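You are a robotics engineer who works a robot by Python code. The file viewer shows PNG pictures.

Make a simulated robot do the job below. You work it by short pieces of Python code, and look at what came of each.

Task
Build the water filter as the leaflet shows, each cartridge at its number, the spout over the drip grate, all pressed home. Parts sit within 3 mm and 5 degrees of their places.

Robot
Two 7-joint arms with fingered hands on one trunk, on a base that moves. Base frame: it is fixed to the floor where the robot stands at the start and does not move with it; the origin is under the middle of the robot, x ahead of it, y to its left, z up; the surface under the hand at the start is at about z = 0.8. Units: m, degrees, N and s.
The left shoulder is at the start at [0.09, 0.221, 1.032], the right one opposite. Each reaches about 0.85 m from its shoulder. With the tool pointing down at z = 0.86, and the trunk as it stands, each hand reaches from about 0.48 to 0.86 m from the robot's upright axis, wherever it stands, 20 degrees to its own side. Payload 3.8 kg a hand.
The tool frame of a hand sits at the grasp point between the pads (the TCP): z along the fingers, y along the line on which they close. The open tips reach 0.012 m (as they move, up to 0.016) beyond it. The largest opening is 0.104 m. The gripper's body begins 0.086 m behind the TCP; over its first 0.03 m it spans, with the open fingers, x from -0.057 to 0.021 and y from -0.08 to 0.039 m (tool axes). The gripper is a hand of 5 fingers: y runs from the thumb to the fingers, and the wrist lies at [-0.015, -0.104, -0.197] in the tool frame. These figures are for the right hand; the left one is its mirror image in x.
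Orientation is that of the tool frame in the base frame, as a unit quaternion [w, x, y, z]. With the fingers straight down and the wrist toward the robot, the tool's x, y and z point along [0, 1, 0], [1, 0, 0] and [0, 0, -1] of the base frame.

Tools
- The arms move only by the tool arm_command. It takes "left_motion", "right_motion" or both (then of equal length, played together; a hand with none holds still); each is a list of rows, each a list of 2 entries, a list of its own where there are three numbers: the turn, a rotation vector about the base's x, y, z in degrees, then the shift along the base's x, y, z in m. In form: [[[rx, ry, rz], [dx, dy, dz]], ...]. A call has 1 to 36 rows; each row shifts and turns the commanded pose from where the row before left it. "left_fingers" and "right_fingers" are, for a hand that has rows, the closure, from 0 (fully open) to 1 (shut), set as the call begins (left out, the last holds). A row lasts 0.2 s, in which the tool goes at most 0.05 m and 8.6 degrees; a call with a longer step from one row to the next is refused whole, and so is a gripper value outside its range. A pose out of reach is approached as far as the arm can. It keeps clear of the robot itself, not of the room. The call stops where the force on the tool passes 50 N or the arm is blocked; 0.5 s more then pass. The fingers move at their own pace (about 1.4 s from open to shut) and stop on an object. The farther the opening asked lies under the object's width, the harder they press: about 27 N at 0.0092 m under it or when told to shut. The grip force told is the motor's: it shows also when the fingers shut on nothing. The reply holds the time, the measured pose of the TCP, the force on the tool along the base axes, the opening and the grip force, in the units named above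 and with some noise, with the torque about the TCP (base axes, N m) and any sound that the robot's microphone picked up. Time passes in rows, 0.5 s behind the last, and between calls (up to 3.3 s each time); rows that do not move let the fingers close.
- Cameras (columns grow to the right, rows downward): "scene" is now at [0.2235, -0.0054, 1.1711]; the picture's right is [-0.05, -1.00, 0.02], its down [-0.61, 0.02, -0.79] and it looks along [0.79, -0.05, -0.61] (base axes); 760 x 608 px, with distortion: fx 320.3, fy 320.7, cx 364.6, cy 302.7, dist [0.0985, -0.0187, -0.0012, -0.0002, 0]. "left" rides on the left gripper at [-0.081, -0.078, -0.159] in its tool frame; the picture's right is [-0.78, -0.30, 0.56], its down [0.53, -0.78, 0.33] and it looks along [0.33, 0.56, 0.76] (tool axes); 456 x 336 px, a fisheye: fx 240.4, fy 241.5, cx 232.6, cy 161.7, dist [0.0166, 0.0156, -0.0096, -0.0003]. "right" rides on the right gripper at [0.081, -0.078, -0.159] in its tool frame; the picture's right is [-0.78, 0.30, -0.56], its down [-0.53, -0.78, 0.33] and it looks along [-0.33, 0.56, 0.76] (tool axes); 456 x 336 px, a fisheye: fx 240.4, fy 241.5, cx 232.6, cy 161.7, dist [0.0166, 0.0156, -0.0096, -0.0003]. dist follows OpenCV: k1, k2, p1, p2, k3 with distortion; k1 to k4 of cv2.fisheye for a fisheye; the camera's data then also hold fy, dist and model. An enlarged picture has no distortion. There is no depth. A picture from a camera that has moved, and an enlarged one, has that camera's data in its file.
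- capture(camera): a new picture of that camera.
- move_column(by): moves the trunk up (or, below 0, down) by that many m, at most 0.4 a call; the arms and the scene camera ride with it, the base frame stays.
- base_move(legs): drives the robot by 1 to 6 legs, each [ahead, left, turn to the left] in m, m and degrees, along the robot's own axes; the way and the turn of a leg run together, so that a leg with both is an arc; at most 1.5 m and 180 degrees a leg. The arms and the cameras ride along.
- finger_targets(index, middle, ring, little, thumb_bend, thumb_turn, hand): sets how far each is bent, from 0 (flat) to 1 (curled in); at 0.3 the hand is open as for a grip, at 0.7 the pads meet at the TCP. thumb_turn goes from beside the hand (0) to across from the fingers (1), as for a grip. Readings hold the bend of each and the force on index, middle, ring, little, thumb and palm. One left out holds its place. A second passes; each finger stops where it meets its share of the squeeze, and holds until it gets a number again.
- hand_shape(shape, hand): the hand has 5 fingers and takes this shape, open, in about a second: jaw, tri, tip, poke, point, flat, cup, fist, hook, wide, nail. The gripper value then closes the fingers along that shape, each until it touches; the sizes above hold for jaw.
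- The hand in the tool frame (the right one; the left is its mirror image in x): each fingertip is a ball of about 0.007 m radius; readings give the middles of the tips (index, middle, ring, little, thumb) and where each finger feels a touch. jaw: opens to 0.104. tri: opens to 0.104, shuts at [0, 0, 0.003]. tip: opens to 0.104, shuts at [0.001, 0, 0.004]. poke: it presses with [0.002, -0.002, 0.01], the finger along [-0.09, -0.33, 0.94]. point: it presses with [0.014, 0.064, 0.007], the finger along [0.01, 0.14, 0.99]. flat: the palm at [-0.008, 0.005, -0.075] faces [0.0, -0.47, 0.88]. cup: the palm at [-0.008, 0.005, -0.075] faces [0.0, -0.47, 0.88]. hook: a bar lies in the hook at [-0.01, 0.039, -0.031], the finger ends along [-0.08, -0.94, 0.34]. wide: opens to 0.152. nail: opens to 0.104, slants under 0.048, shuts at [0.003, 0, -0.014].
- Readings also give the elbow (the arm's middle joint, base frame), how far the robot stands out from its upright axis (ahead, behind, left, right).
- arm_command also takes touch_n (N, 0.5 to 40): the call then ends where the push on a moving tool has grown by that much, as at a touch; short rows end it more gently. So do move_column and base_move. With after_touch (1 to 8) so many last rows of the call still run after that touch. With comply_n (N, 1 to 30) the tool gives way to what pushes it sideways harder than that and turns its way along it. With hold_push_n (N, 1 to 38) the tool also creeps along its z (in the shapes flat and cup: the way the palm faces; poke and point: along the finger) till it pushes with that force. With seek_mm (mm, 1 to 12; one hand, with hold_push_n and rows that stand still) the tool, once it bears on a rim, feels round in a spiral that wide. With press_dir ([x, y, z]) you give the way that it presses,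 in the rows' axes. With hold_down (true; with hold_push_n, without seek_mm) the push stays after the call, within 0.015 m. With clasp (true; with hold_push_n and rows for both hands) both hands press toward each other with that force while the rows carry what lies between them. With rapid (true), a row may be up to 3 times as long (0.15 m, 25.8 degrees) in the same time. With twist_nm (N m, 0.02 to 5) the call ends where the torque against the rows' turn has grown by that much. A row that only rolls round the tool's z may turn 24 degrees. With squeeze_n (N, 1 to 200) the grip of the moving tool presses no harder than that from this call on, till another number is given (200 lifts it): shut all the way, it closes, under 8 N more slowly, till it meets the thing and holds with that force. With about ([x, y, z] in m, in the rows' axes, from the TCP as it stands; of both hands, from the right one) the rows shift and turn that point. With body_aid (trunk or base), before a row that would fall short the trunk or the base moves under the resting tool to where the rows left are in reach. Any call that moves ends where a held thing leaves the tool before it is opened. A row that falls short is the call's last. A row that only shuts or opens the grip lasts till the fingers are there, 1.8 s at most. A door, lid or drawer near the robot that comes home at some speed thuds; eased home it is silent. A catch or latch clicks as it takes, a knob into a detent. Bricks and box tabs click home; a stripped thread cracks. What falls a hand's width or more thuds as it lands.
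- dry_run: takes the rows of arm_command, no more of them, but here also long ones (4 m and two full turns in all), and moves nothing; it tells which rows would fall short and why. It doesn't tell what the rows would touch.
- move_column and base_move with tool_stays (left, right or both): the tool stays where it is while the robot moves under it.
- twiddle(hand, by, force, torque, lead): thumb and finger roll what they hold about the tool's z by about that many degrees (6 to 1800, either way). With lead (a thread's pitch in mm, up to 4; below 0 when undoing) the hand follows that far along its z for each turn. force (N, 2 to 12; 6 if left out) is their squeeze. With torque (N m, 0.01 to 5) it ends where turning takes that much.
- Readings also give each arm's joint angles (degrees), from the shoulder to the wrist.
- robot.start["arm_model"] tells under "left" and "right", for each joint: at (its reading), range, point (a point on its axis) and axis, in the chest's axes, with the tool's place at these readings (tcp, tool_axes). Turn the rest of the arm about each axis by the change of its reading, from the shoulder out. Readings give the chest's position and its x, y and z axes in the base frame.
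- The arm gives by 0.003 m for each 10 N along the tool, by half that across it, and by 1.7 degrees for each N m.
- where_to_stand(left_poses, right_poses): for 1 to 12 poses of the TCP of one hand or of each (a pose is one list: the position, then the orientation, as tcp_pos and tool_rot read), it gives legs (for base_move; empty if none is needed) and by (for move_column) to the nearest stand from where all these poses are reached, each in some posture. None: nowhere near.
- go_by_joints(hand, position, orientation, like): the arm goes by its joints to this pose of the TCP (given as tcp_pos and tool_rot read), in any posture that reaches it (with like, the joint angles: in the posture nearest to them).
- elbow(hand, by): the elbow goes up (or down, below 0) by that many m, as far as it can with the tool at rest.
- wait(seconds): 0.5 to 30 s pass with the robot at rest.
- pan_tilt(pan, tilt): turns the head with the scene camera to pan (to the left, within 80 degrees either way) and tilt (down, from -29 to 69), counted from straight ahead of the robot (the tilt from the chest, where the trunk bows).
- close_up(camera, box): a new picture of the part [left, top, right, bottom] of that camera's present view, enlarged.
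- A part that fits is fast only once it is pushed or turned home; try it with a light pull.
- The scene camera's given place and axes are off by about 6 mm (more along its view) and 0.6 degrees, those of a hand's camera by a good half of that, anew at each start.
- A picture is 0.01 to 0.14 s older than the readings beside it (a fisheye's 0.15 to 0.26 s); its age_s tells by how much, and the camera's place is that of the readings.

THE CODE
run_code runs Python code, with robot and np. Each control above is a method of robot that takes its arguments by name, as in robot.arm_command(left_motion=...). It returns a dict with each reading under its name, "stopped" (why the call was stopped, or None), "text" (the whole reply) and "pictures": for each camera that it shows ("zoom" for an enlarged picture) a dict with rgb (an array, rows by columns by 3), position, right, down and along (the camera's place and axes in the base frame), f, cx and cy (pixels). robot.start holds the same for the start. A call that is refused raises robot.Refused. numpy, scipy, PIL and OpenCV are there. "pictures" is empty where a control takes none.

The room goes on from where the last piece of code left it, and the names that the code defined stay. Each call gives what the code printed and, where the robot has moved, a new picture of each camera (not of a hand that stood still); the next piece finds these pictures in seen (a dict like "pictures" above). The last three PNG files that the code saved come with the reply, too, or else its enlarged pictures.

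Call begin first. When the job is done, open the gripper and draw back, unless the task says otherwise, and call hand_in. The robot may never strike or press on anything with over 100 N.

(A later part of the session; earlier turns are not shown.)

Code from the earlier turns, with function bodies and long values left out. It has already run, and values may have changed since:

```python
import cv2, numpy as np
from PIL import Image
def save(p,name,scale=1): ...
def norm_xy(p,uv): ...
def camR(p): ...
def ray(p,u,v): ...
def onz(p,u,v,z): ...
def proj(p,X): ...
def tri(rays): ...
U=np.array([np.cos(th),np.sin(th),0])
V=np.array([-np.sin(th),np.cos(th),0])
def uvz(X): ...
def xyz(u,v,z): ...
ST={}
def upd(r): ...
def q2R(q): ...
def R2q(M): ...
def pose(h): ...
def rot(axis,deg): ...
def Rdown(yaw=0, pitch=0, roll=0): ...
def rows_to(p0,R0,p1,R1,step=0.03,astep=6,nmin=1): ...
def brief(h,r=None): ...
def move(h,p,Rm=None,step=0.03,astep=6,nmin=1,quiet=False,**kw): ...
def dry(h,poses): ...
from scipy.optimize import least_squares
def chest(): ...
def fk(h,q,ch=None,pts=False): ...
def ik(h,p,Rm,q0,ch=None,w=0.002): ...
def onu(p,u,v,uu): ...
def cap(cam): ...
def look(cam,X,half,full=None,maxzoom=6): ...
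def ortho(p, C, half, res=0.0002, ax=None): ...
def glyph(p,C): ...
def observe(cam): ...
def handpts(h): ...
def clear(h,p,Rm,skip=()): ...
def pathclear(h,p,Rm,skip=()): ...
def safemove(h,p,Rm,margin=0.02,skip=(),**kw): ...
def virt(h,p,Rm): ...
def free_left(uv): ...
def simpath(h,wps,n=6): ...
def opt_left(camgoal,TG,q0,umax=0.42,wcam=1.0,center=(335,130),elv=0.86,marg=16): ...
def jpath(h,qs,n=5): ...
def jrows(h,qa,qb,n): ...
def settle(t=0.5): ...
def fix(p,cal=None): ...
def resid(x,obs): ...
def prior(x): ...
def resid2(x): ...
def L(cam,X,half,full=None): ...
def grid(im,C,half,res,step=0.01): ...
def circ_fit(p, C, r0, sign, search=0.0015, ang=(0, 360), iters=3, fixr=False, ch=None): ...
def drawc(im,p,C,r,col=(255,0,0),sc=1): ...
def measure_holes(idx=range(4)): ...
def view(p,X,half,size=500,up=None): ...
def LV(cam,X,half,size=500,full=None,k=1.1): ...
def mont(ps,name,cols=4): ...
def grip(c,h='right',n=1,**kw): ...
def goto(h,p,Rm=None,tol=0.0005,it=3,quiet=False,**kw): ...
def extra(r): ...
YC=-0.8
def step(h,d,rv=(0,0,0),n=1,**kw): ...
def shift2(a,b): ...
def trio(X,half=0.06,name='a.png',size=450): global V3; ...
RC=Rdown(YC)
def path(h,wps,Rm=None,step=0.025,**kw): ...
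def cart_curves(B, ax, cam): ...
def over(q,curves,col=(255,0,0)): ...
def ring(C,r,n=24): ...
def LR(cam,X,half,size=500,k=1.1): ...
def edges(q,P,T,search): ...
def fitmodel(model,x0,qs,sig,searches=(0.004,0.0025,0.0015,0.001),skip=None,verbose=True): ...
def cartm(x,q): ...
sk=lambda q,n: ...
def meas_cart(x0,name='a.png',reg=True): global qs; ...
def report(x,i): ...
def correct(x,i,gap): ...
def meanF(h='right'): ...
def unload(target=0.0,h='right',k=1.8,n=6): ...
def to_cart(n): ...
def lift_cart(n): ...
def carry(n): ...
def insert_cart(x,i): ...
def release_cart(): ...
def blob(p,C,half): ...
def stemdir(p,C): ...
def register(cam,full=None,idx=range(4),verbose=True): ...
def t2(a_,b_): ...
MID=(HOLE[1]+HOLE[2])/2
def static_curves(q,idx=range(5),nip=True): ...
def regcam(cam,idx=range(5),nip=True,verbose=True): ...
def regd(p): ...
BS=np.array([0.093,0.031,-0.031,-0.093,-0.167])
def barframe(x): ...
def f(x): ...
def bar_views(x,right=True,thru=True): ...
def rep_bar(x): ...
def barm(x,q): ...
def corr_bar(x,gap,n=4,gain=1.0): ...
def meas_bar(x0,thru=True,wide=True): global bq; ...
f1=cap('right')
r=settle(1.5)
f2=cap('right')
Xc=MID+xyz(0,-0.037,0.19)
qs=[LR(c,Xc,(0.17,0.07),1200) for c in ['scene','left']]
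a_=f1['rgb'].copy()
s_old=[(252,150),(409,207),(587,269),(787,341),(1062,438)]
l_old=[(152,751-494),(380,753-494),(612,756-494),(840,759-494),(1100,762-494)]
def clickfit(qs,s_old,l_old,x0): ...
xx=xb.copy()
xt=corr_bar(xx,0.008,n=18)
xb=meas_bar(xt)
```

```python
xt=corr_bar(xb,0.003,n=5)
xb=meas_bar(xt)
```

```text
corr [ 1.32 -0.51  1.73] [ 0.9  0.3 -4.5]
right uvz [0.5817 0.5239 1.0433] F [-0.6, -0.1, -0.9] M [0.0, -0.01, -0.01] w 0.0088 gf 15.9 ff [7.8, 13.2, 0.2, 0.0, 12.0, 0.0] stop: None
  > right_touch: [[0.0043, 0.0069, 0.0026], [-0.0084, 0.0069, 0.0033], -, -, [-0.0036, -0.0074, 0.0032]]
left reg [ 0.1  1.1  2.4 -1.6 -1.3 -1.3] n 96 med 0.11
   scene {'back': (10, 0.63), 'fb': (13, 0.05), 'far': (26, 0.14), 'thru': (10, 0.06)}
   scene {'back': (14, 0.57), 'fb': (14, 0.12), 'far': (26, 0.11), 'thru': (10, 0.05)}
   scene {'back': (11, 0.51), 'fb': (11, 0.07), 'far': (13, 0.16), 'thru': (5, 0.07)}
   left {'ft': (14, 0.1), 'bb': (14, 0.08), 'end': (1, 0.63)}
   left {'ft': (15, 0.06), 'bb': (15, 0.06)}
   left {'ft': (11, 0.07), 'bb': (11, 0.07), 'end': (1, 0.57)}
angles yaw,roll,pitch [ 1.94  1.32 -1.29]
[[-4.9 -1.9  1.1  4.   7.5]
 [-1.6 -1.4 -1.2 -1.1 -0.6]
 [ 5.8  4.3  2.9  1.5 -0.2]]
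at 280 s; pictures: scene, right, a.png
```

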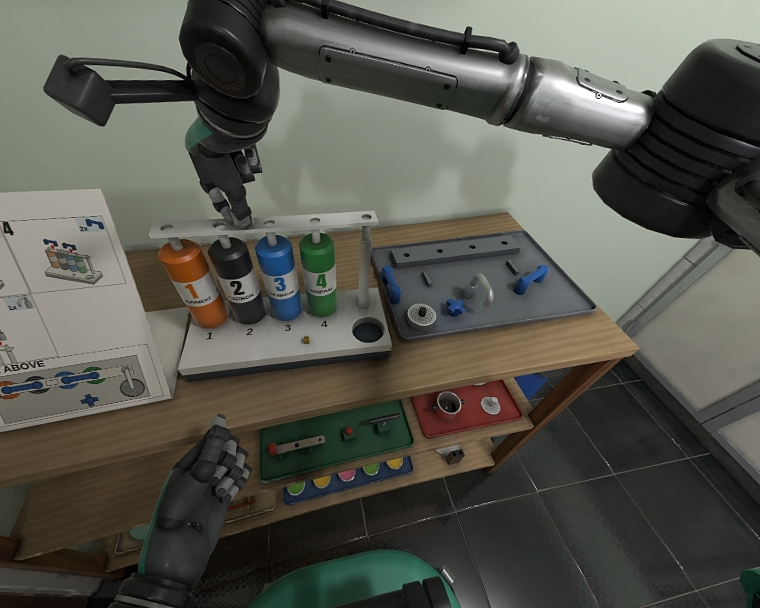

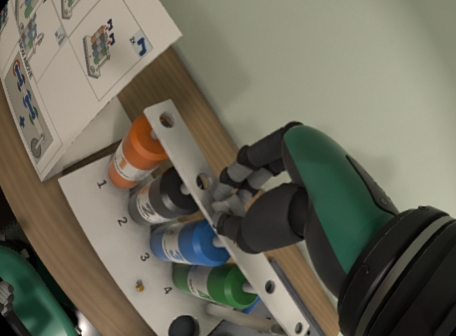

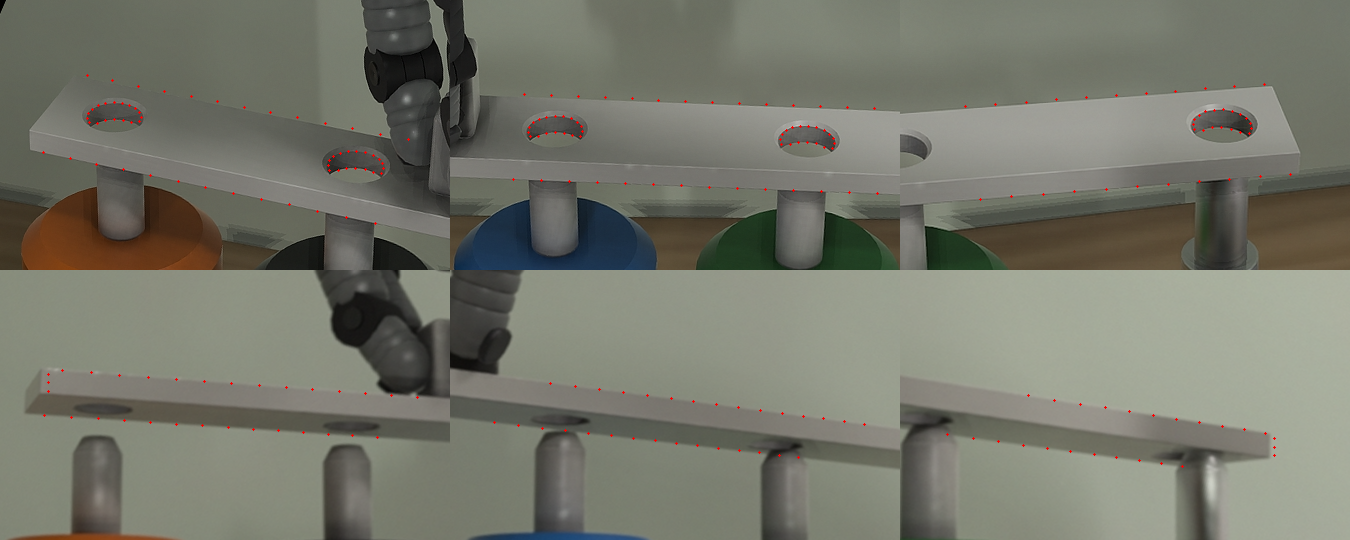

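```python
O,M=barframe(xb)
r=step('right',xyz(0.0003,0.0012,-0.0015),(0,0,-2.2),n=6,about=list(map(float,O-pose('right')[0])));brief('right');extra(r)
xt=xb+np.r_[0.0003,0.0012,-0.0015,np.radians(-2.5),0,0]
xb=meas_bar(xt)
```

```text
right uvz [0.5827 0.5264 1.0415] F [0.4, 0.7, -0.8] M [0.03, 0.01, 0.0] w 0.0088 gf 15.9 ff [7.7, 12.9, 0.1, 0.1, 12.1, 0.0] stop: None
  > right_touch: [[0.0042, 0.007, 0.0032], [-0.0079, 0.0064, 0.0025], -, -, [-0.0038, -0.0067, 0.003]]
left reg [ 0.2  1.2  2.2 -2.2 -1.1 -1.2] n 96 med 0.09
   scene {'back': (9, 0.58), 'fb': (13, 0.03), 'far': (24, 0.12), 'thru': (10, 0.08)}
   scene {'back': (14, 0.54), 'fb': (14, 0.16), 'far': (23, 0.09), 'thru': (10, 0.05)}
   scene {'back': (11, 0.56), 'fb': (11, 0.05), 'far': (13, 0.18), 'thru': (5, 0.09)}
   left {'ft': (13, 0.08), 'bb': (14, 0.06), 'end': (1, 0.6)}
   left {'ft': (15, 0.07), 'bb': (14, 0.1)}
   left {'ft': (10, 0.08), 'bb': (11, 0.07)}
angles yaw,roll,pitch [-1.2   1.17 -1.25]
[[ 1.4  1.   0.5  0.1 -0.5]
 [ 0.3  0.4  0.6  0.7  1.1]
 [ 4.5  3.2  1.9  0.7 -0.9]]
at 282 s; pictures: scene, a.png
```

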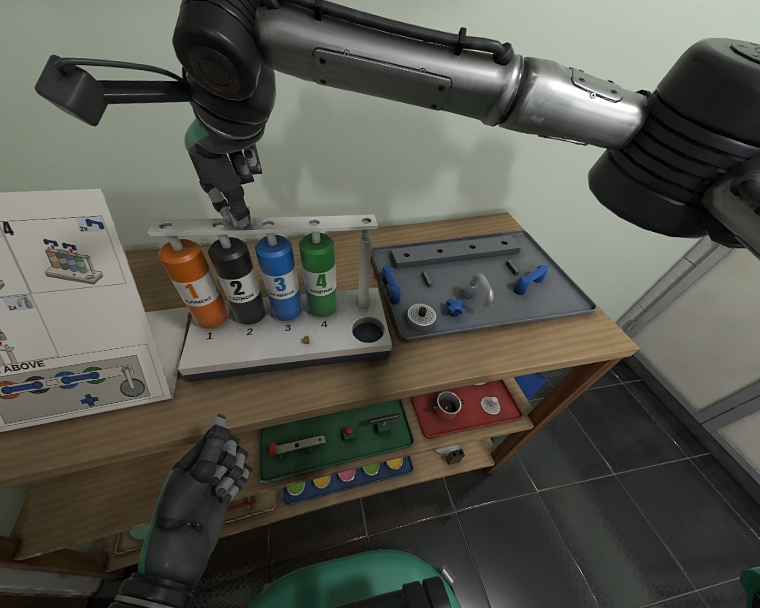

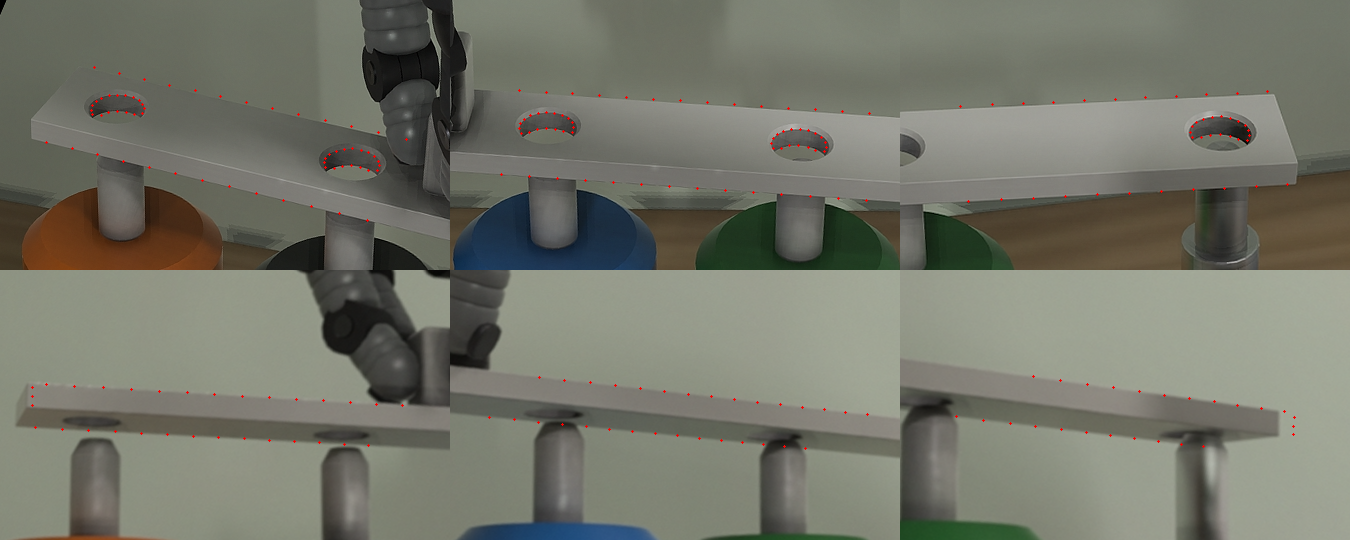

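```python
settle(0.6)
xb=meas_bar(xb,wide=False)
```

```text
left reg [ 0.3  1.1  2.5 -1.7 -0.4 -1.1] n 96 med 0.1
   scene {'back': (12, 0.58), 'fb': (13, 0.04), 'far': (26, 0.16), 'thru': (10, 0.05)}
   scene {'back': (14, 0.5), 'fb': (13, 0.13), 'far': (24, 0.1), 'thru': (10, 0.1)}
   scene {'back': (11, 0.51), 'fb': (11, 0.04), 'far': (11, 0.16), 'thru': (5, 0.13)}
   left {'ft': (14, 0.07), 'bb': (14, 0.13), 'end': (1, 0.2)}
   left {'ft': (15, 0.1), 'bb': (15, 0.06)}
   left {'ft': (11, 0.04), 'bb': (11, 0.08), 'end': (3, 0.52)}
angles yaw,roll,pitch [-0.52  1.55 -1.21]
[[ 0.6  0.9  1.2  1.5  1.8]
 [ 0.3  0.4  0.6  0.7  1.1]
 [ 4.6  2.9  1.2 -0.4 -2.4]]
at 282 s; pictures: scene, a.png
```

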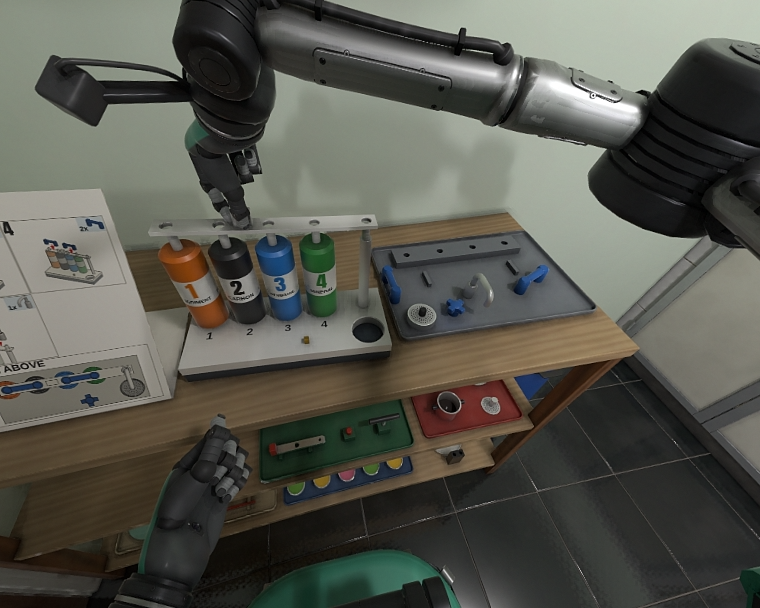

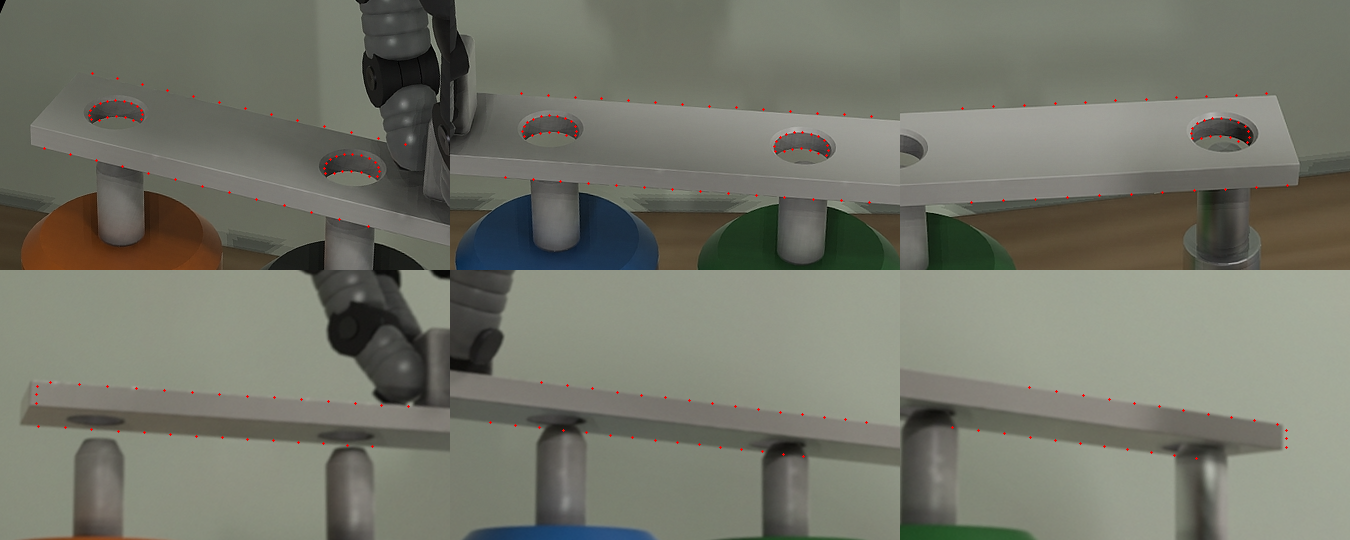

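```python
O,M=barframe(xb)
r=step('right',xyz(-0.001,-0.0008,-0.003),-0.6*U,n=3,about=list(map(float,O-pose('right')[0])),touch_n=4);brief('right')
r=step('right',xyz(0,0,-0.010),-0.6*U,n=8,touch_n=4);brief('right');extra(r)
settle()
Xc=MID+xyz(0,-0.037,0.17)
qs=[LR(c,Xc,(0.17,0.05),1200) for c in ['scene','left']]
mont(qs,'b.png',1)
```

```text
right uvz [0.5812 0.526  1.0381] F [-0.4, 0.1, 0.4] M [0.02, -0.04, 0.01] w 0.0091 gf 15.4 ff [6.4, 12.3, 0.0, 0.0, 12.3, 0.1] stop: None
right uvz [0.5802 0.5253 1.0302] F [-0.6, 0.3, 0.0] M [0.02, -0.03, -0.01] w 0.0101 gf 15.4 ff [5.8, 12.0, 0.1, 0.0, 12.3, 0.0] stop: None
  > right_touch: [[0.0043, 0.006, 0.0035], [-0.0066, 0.0068, 0.0024], -, -, [-0.0037, -0.0074, 0.003]]
at 286 s; pictures: scene, right, b.png
```

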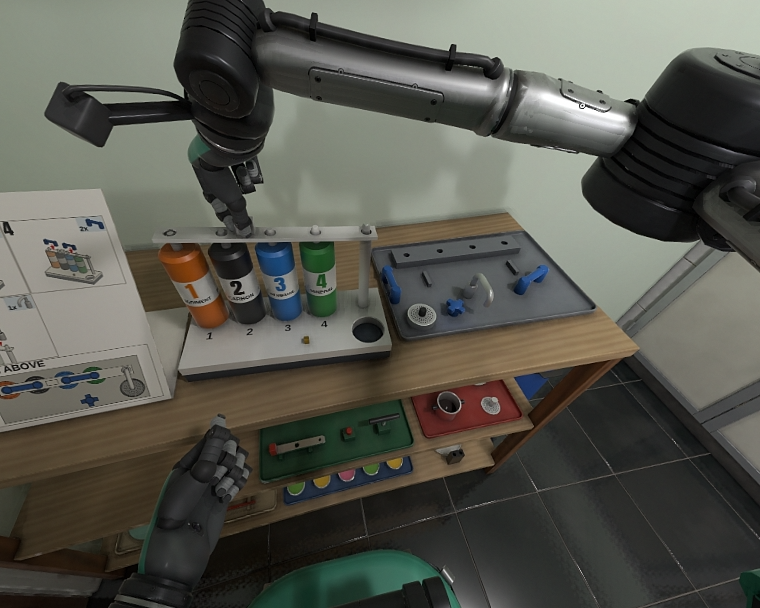

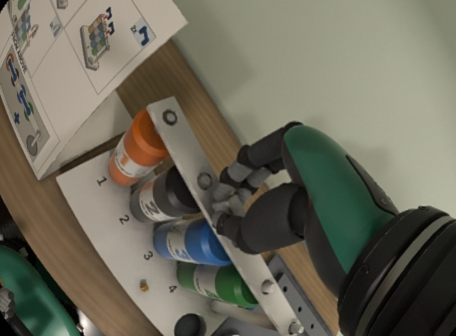

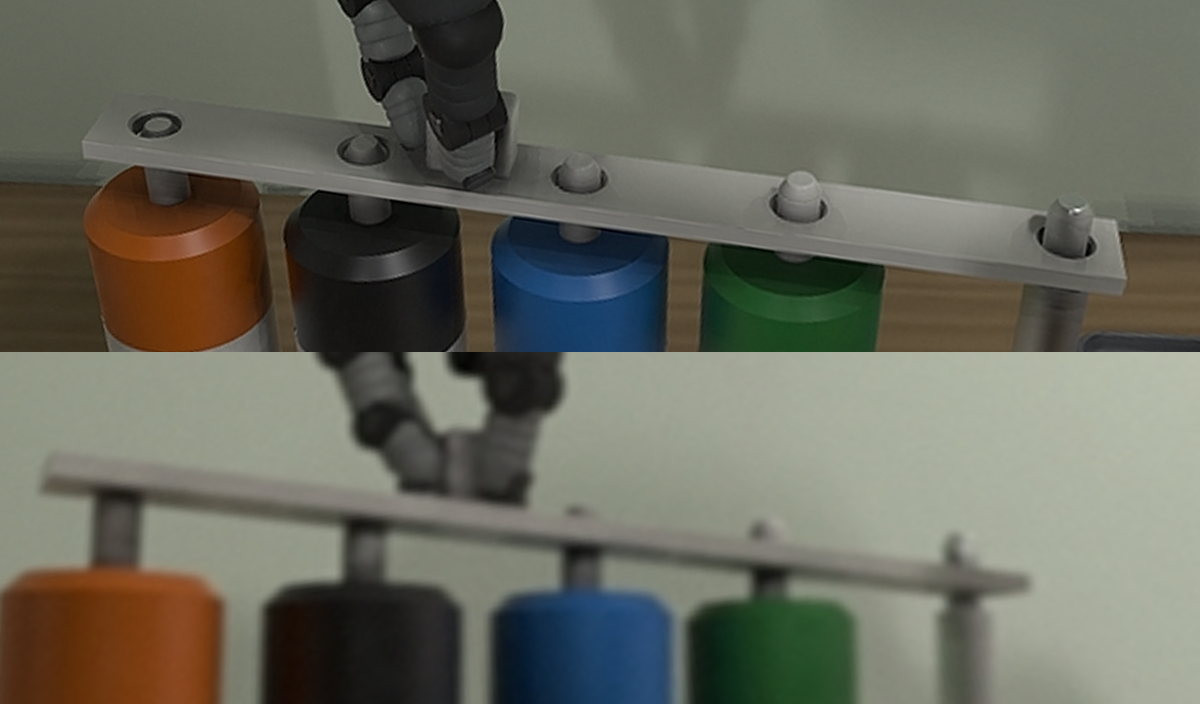

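```python
r=step('right',xyz(0,0,-0.012),-2.0*U,n=10,touch_n=5,about=[0,0,-0.014]);brief('right');extra(r)
settle()
Xc=MID+xyz(0,-0.037,0.16)
qs=[LR(c,Xc,(0.17,0.05),1200) for c in ['scene','left']]
mont(qs,'b.png',1);trio(pose('right')[0],0.04);
```

```text
right uvz [0.5804 0.5261 1.0181] F [0.5, 1.3, 0.0] M [-0.01, -0.03, 0.01] w 0.008 gf 20.5 ff [8.4, 19.9, 0.0, 0.0, 18.1, 0.0] stop: None
  > right_touch: [[0.004, 0.0049, 0.0028], [-0.0075, 0.0075, 0.0042], -, -, [-0.0007, -0.0059, 0.0031]]
at 289 s; pictures: scene, right, b.png, a.png
```

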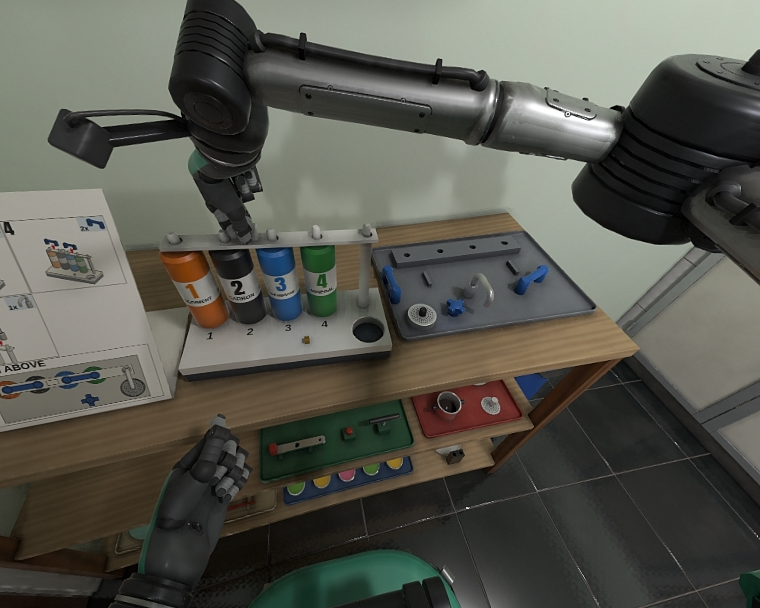

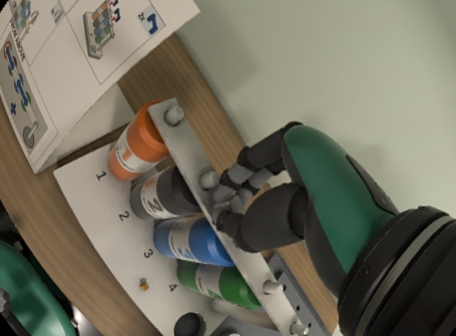

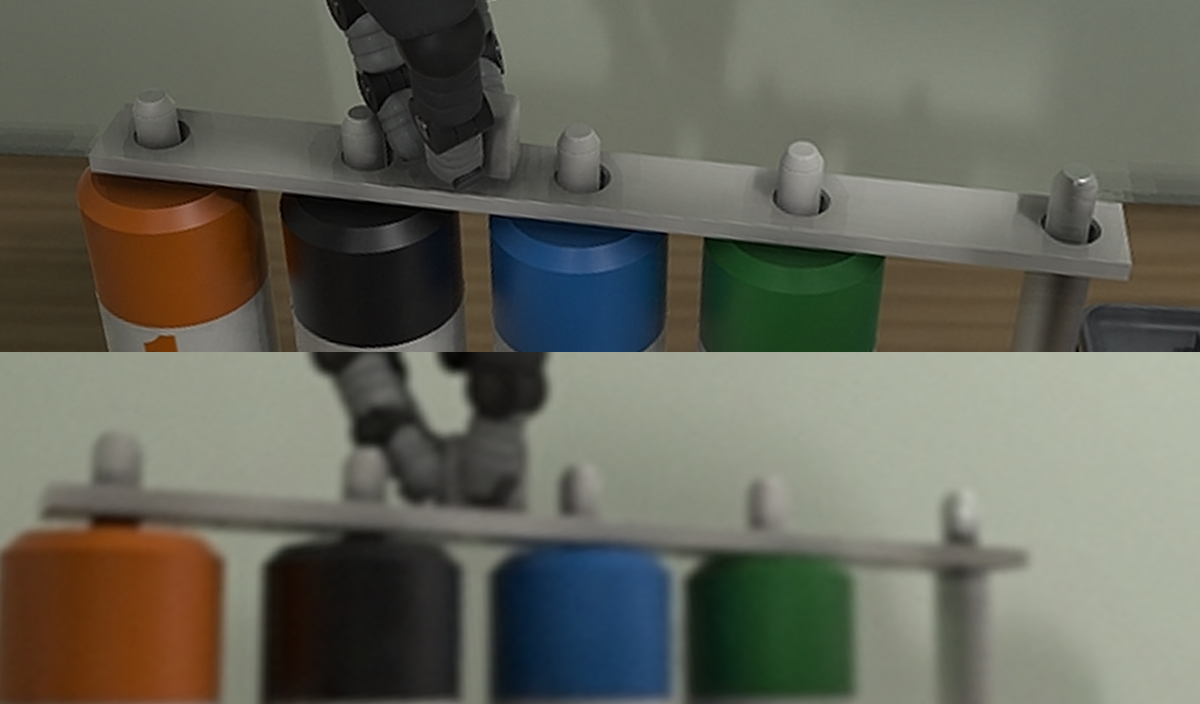

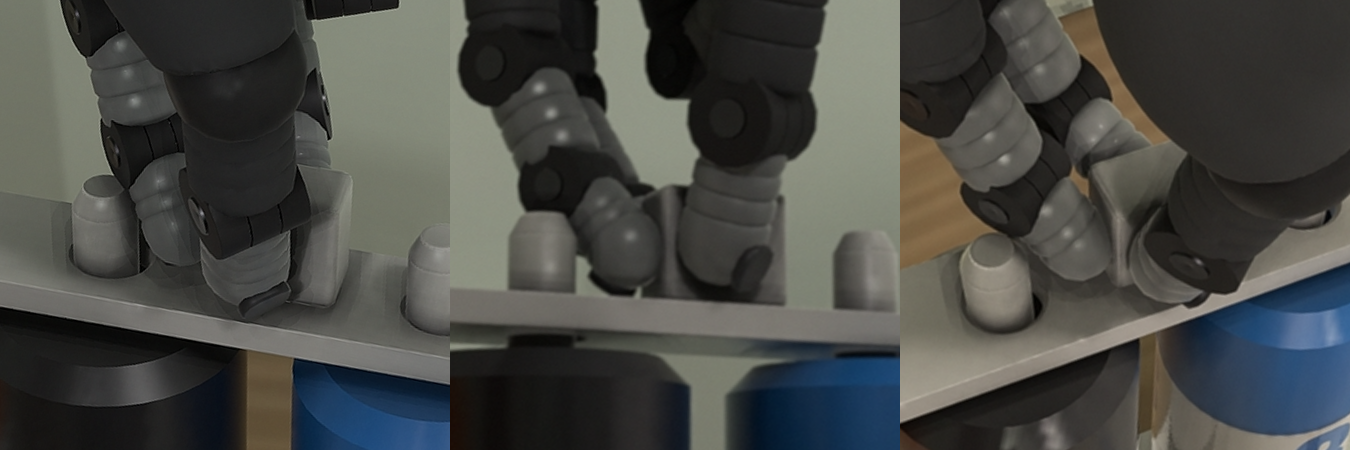

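```python
r=step('right',xyz(0.002,-0.001,0),n=2,right_fingers=0.80);brief('right');extra(r)
r=step('right',xyz(0.0,-0.001,0.03),n=6,touch_n=4);brief('right');extra(r)
if not r['stopped']:
    r=move('right',np.r_[MID[:2],1.075],RC)
settle()
qs=[LR(c,Xc,(0.17,0.05),1200) for c in ['scene','left']]
mont(qs,'b.png',1)
```

```text
right uvz [0.5815 0.525  1.018 ] F [0.1, 1.1, 0.8] M [0.0, 0.04, 0.01] w 0.0175 gf 0.1 ff [0.8, 0.1, 0.0, 0.0, 0.1, 0.1] stop: None
  > right_touch: [[0.0027, 0.0086, 0.0047], -, -, -, -]
right uvz [0.5819 0.525  1.0481] F [0.3, -0.8, 0.2] M [-0.01, 0.01, 0.01] w 0.0208 gf 0.1 ff [0.0, 0.0, 0.0, 0.1, 0.0, 0.0] stop: None
right uvz [0.5844 0.5198 1.0731] F [0.5, -0.2, 0.0] M [0.02, -0.01, 0.01] w 0.0208 gf 0.1 ff [0.0, 0.0, 0.0, 0.1, 0.1, 0.1] stop: None
   err [-0.2504 -1.8402 -1.9   ] [ 0.1298 -0.1888 -0.3488] J [105.2, 11.8, -83.4, 88.6, 61.9, -90.3, 76.6]
at 294 s; pictures: scene, right, b.png
```

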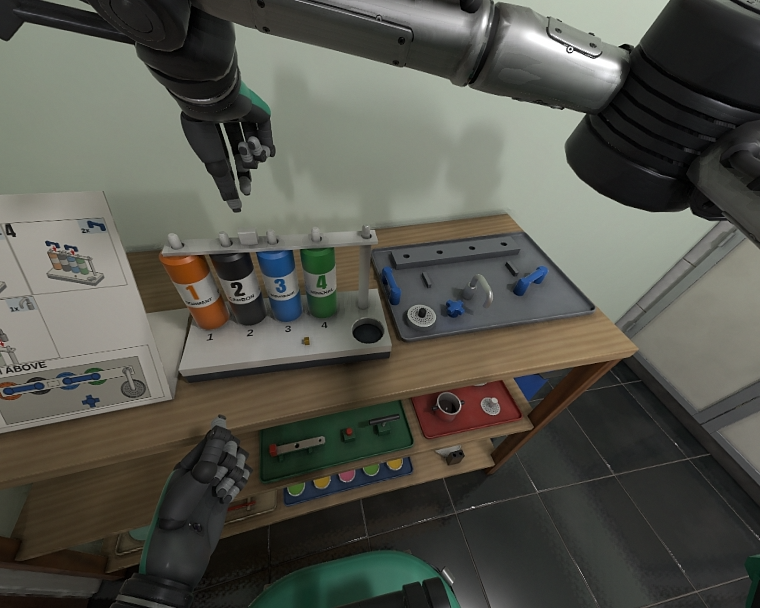

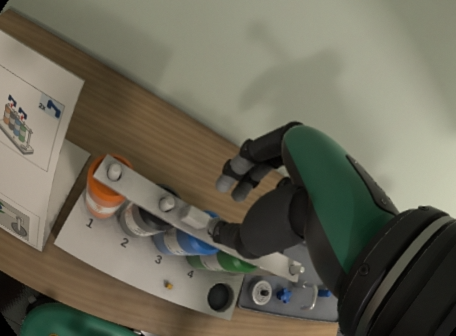

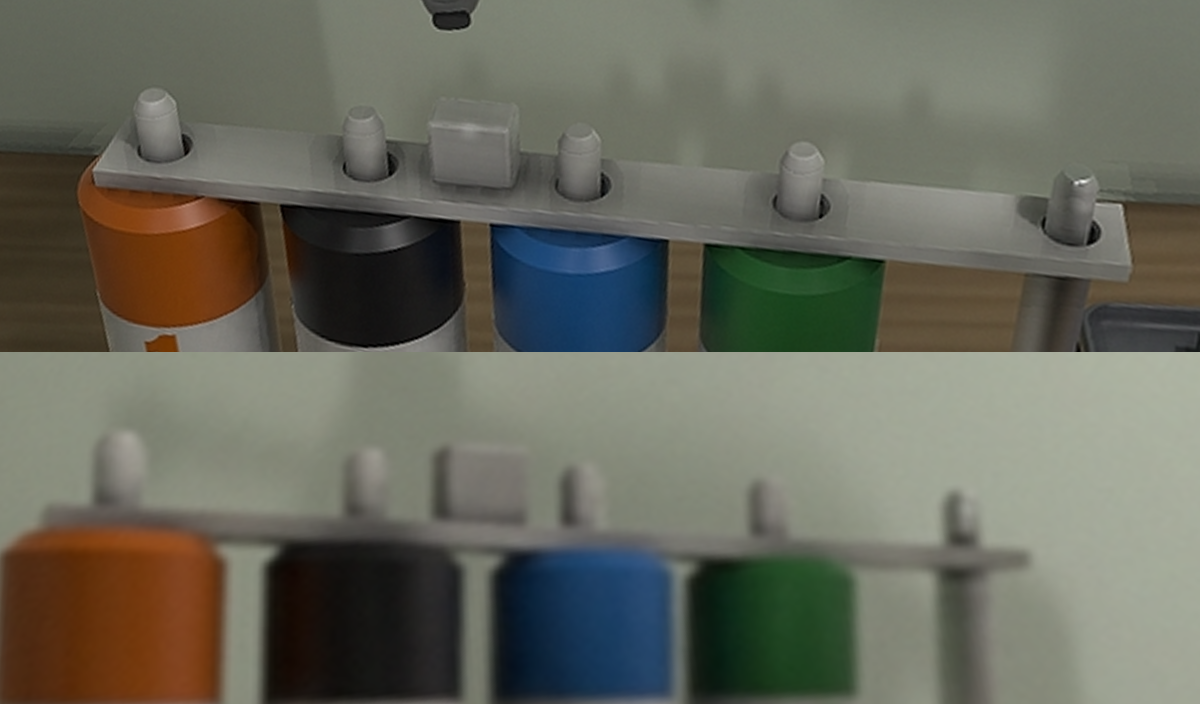

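```python
r=upd(robot.hand_shape(shape='poke',hand='right'));print(r['right_fingertips'])
RPK=Rdown(YC,15);PK=np.array([0.002,-0.002,0.003])
def poke_pose(X,gap,Rm=None):
    Rm=RPK if Rm is None else Rm
    return X+[0,0,0.007+gap]-Rm@np.array(ST['right_fingertips'][0])
BT=np.r_[(MID-0.001*V)[:2],1.022]
r=goto('right',poke_pose(BT,0.012),RPK,it=1,tol=0.0015)
regcam('left');trio(BT+[0,0,0.015],0.045);
```

```text
[[0.0011, 0.0077, 0.0049], [-0.0094, -0.0044, -0.0406], [-0.0251, -0.0069, -0.0499], [-0.0382, -0.0086, -0.0562], [0.0108, 0.0026, -0.038]]
   e [0.4 0.1 0.4] 0.39
right uvz [0.5759 0.5198 1.0438] F [0.4, 0.1, 0.0] M [-0.02, 0.0, 0.03] w 0.0 gf 0.1 ff [0.0, 0.0, 0.0, 0.0, 0.0, 0.1] stop: None
   err [0.7 0.  0.1] [ 0.14 -0.06 -0.09] J [103.5, 14.7, -90.7, 103.0, 44.8, -89.4, 90.2]
left reg [ 2.1  1.4  2.   1.8  1.  -4.1] n 96 med 0.13
at 297 s; pictures: scene, right, a.png
```

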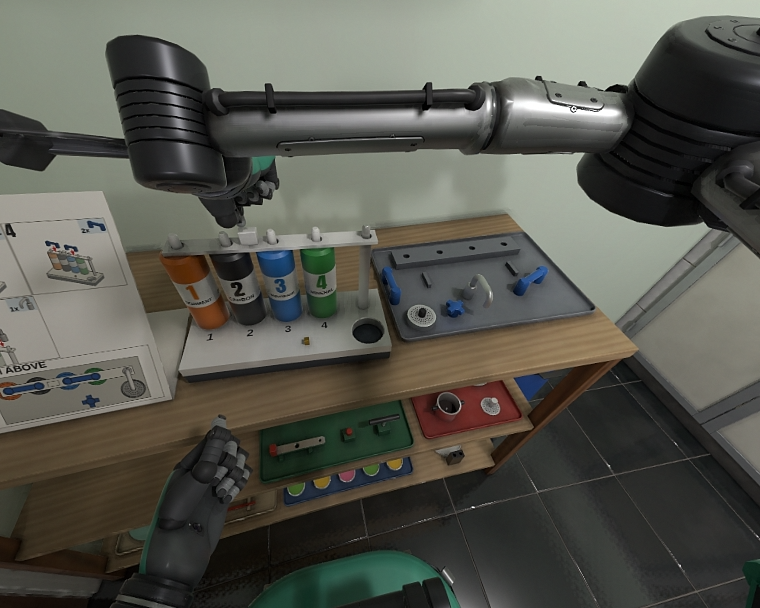

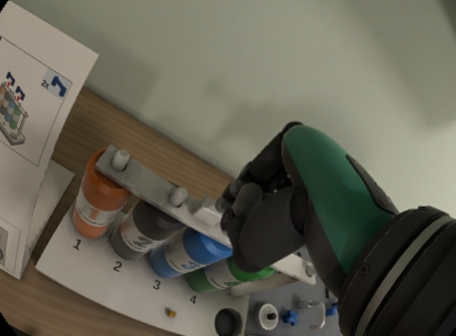

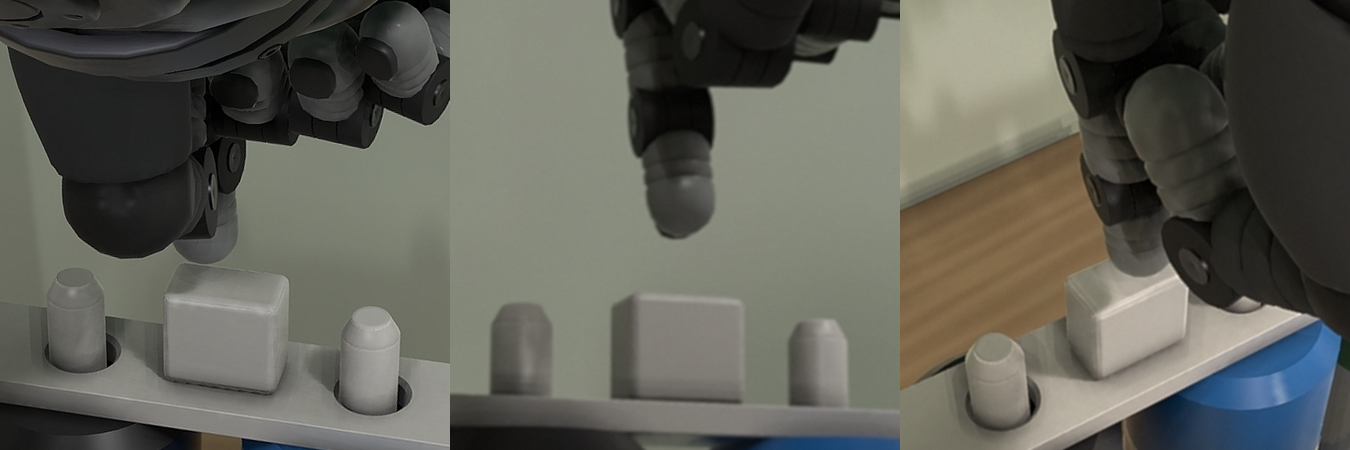

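```python
print(ST['right_fingertips'])
b0=t2((226,286),(228,297));f0=t2((205,230),(231,205));print(b0,f0,(f0-b0)*1000)
d=b0-f0
r=step('right',xyz(d[0],d[1],-0.004),n=2);brief('right')
trio(BT+[0,0,0.015],0.045);
```

```text
[[0.0019, -0.0002, 0.0027], [-0.009, -0.0045, -0.0469], [-0.025, -0.0084, -0.0548], [-0.0384, -0.0096, -0.0623], [0.0058, -0.0024, -0.0415]]
[0.5837 0.5201 1.0224] [0.5766 0.5225 1.0396] [-7.0808  2.4501 17.2488]
right uvz [0.5816 0.5178 1.0392] F [0.0, 0.5, -0.5] M [-0.03, 0.0, 0.0] w 0.0 gf 0.0 ff [0.0, 0.0, 0.0, 0.1, 0.0, 0.0] stop: None
at 297 s; pictures: scene, right, a.png
```

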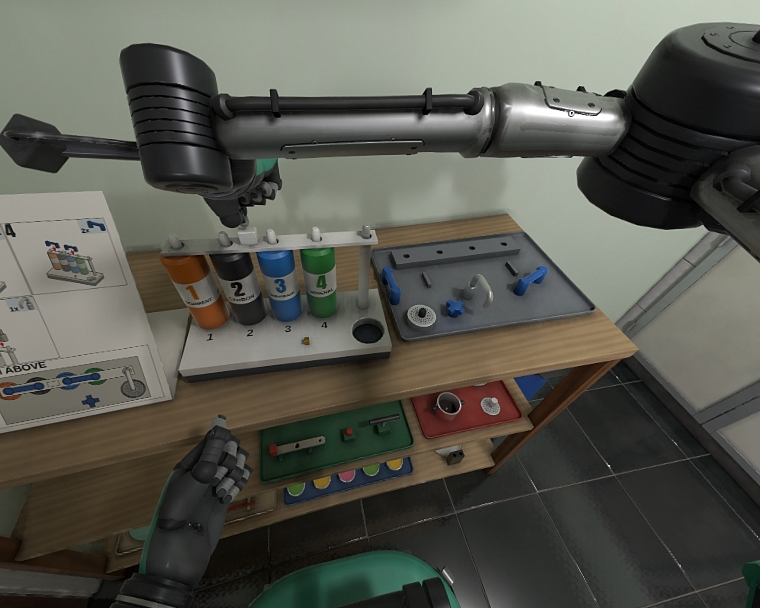

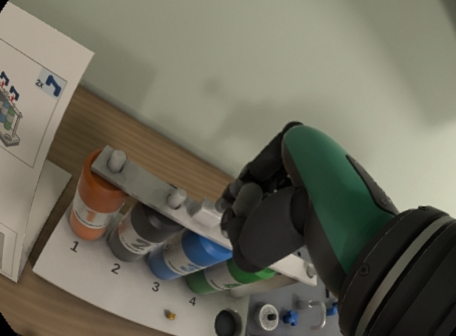

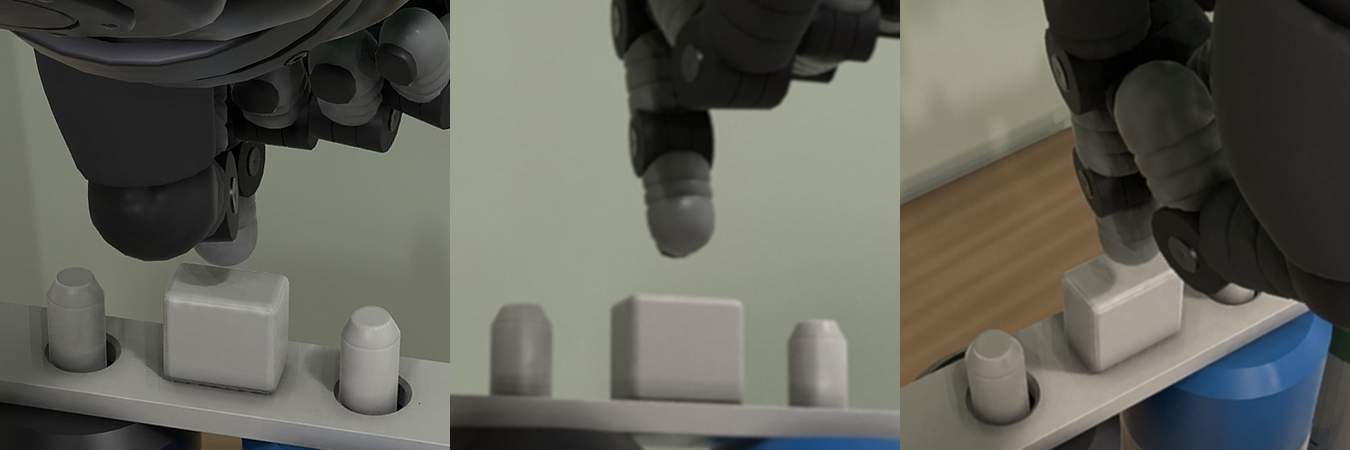

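```python
before=[LR(c,Xc,(0.17,0.05),1200) for c in ['scene']]
r=step('right',(0,0,-0.012),n=6,touch_n=4);brief('right');extra(r)
r=step('right',(0,0,-0.014),n=12,touch_n=16);brief('right');extra(r)
F=meanF();print(F);trio(BT+[0,0,0.005],0.045);
r=step('right',(0,0,0.05),n=5);brief('right');extra(r)
mont(before+[LR(c,Xc,(0.17,0.05),1200) for c in ['scene']],'b.png',1)
```

```text
right uvz [0.5822 0.5188 1.0322] F [0.0, 0.0, 1.5] M [-0.01, 0.01, -0.03] w 0.0 gf 0.0 ff [1.0, 0.1, 0.0, 0.1, 0.0, 0.1] stop: stopped in row 6 (right hand): the force on the tool changed by as much as was asked; the commanded pose now lies on the row's line, as far along as the tool got
  > right_touch: [[0.0051, 0.003, 0.0106], -, -, -, -]
  > stopped in row 6 (right hand): the force on the tool changed by as much as was asked; the commanded pose now lies on the row's line, as far along as the tool got
right uvz [0.5823 0.5188 1.0323] F [-0.6, 0.4, 1.7] M [0.02, -0.01, 0.02] w 0.0 gf 0.0 ff [2.6, 0.1, 0.0, 0.0, 0.0, 0.0] stop: stopped in row 10 (right hand): the force on the tool changed by as much as was asked; the commanded pose now lies on the row's line, as far along as the tool got
  > right_touch: [[0.0049, 0.0049, 0.0111], -, -, -, -]
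  > stopped in row 10 (right hand): the force on the tool changed by as much as was asked; the commanded pose now lies on the row's line, as far along as the tool got
[0.42 0.75 3.02]
right uvz [0.5806 0.5189 1.0808] F [0.1, -0.6, 0.0] M [0.01, 0.02, 0.03] w 0.0 gf 0.1 ff [0.1, 0.0, 0.0, 0.1, 0.0, 0.0] stop: None
at 304 s; pictures: scene, right, a.png, b.png
```

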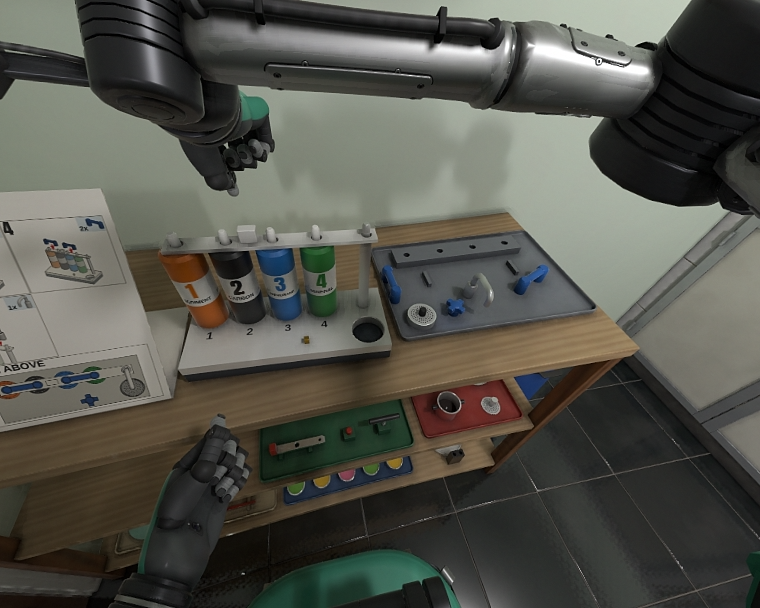

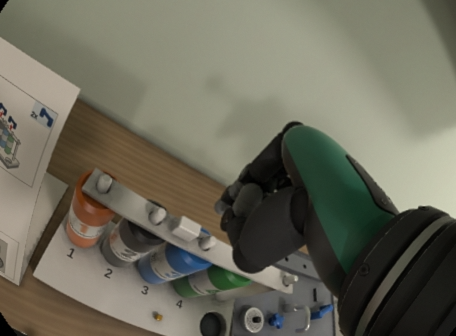

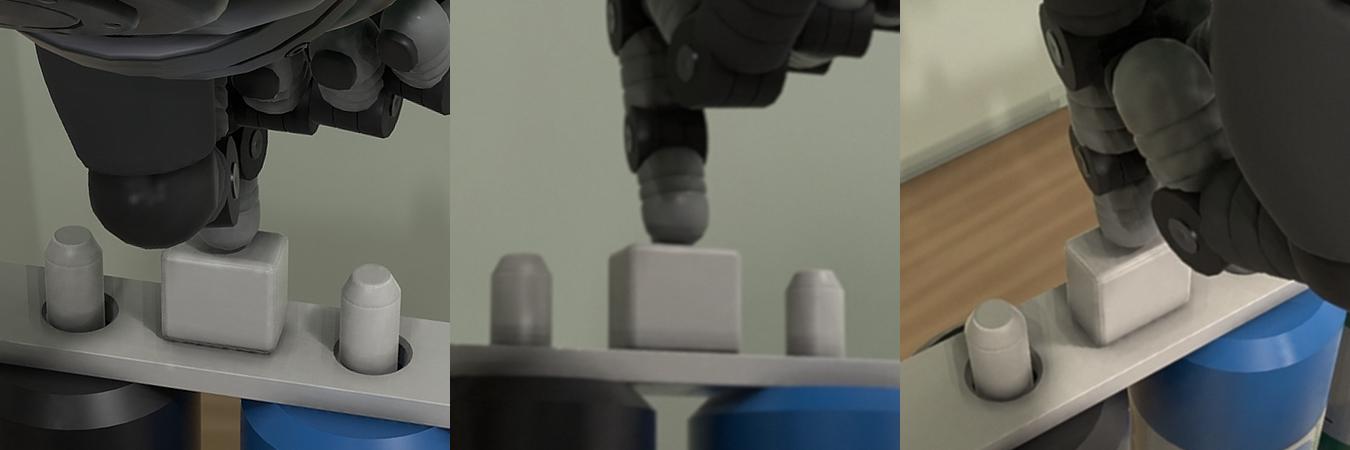

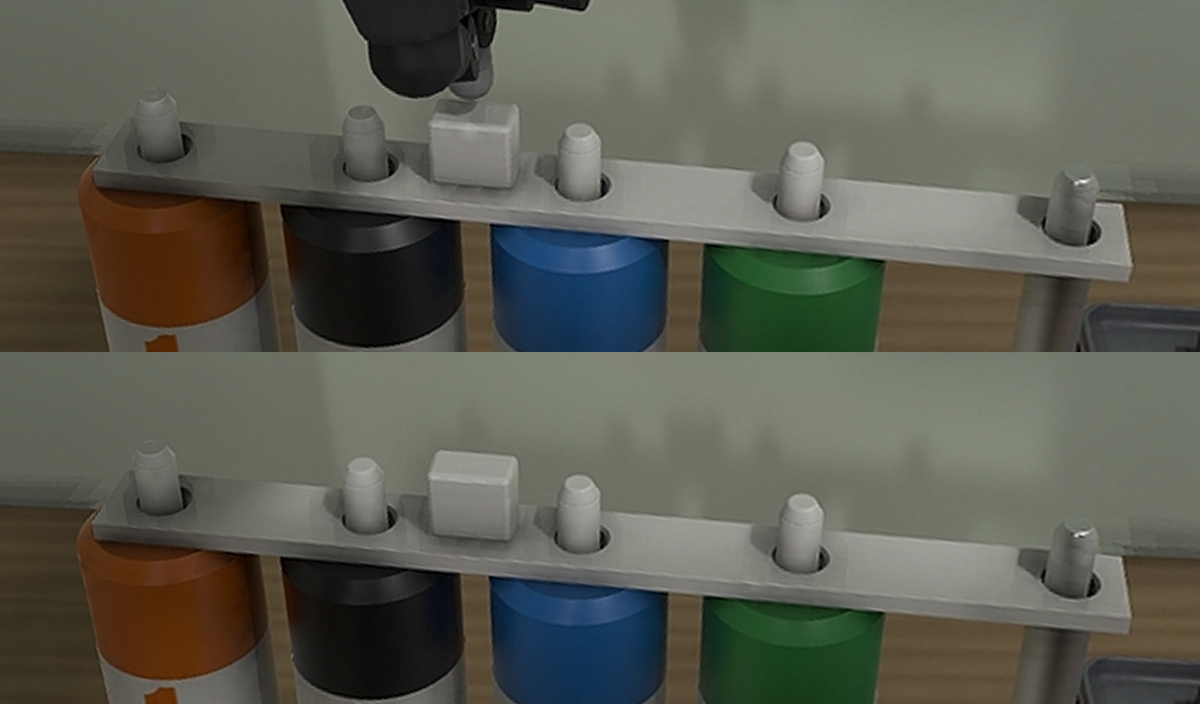

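```python
r=upd(robot.hand_shape(shape='tri',hand='right'))
r=path('right',[xyz(0.62,0.28,1.08),xyz(0.66,0.10,0.98)],RC,right_fingers=0.6);settle()
BA=xyz(0.64,0.275,0.825);BBc=xyz(0.615,-0.01,0.825)
fs=cap('scene');fr=cap('right')
qa=[LV('scene',BA,0.055,500,fs),LV('right',BA,0.055,500,fr)];qb=[LV('scene',BBc,0.055,500,fs),LV('right',BBc,0.055,500,fr)]
mont(qa+qb,'a.png',2)
```

```text
right uvz [0.6605 0.0995 0.9813] F [-0.5, -0.1, 0.1] M [0.01, -0.03, 0.04] w 0.0403 gf 0.0 ff [0.0, 0.1, 0.0, 0.0, 0.0, 0.2] stop: None
[92.3, 65.8, -83.3, 91.2, 70.1, -59.8, 31.3]
at 310 s; pictures: scene, right, a.png
```

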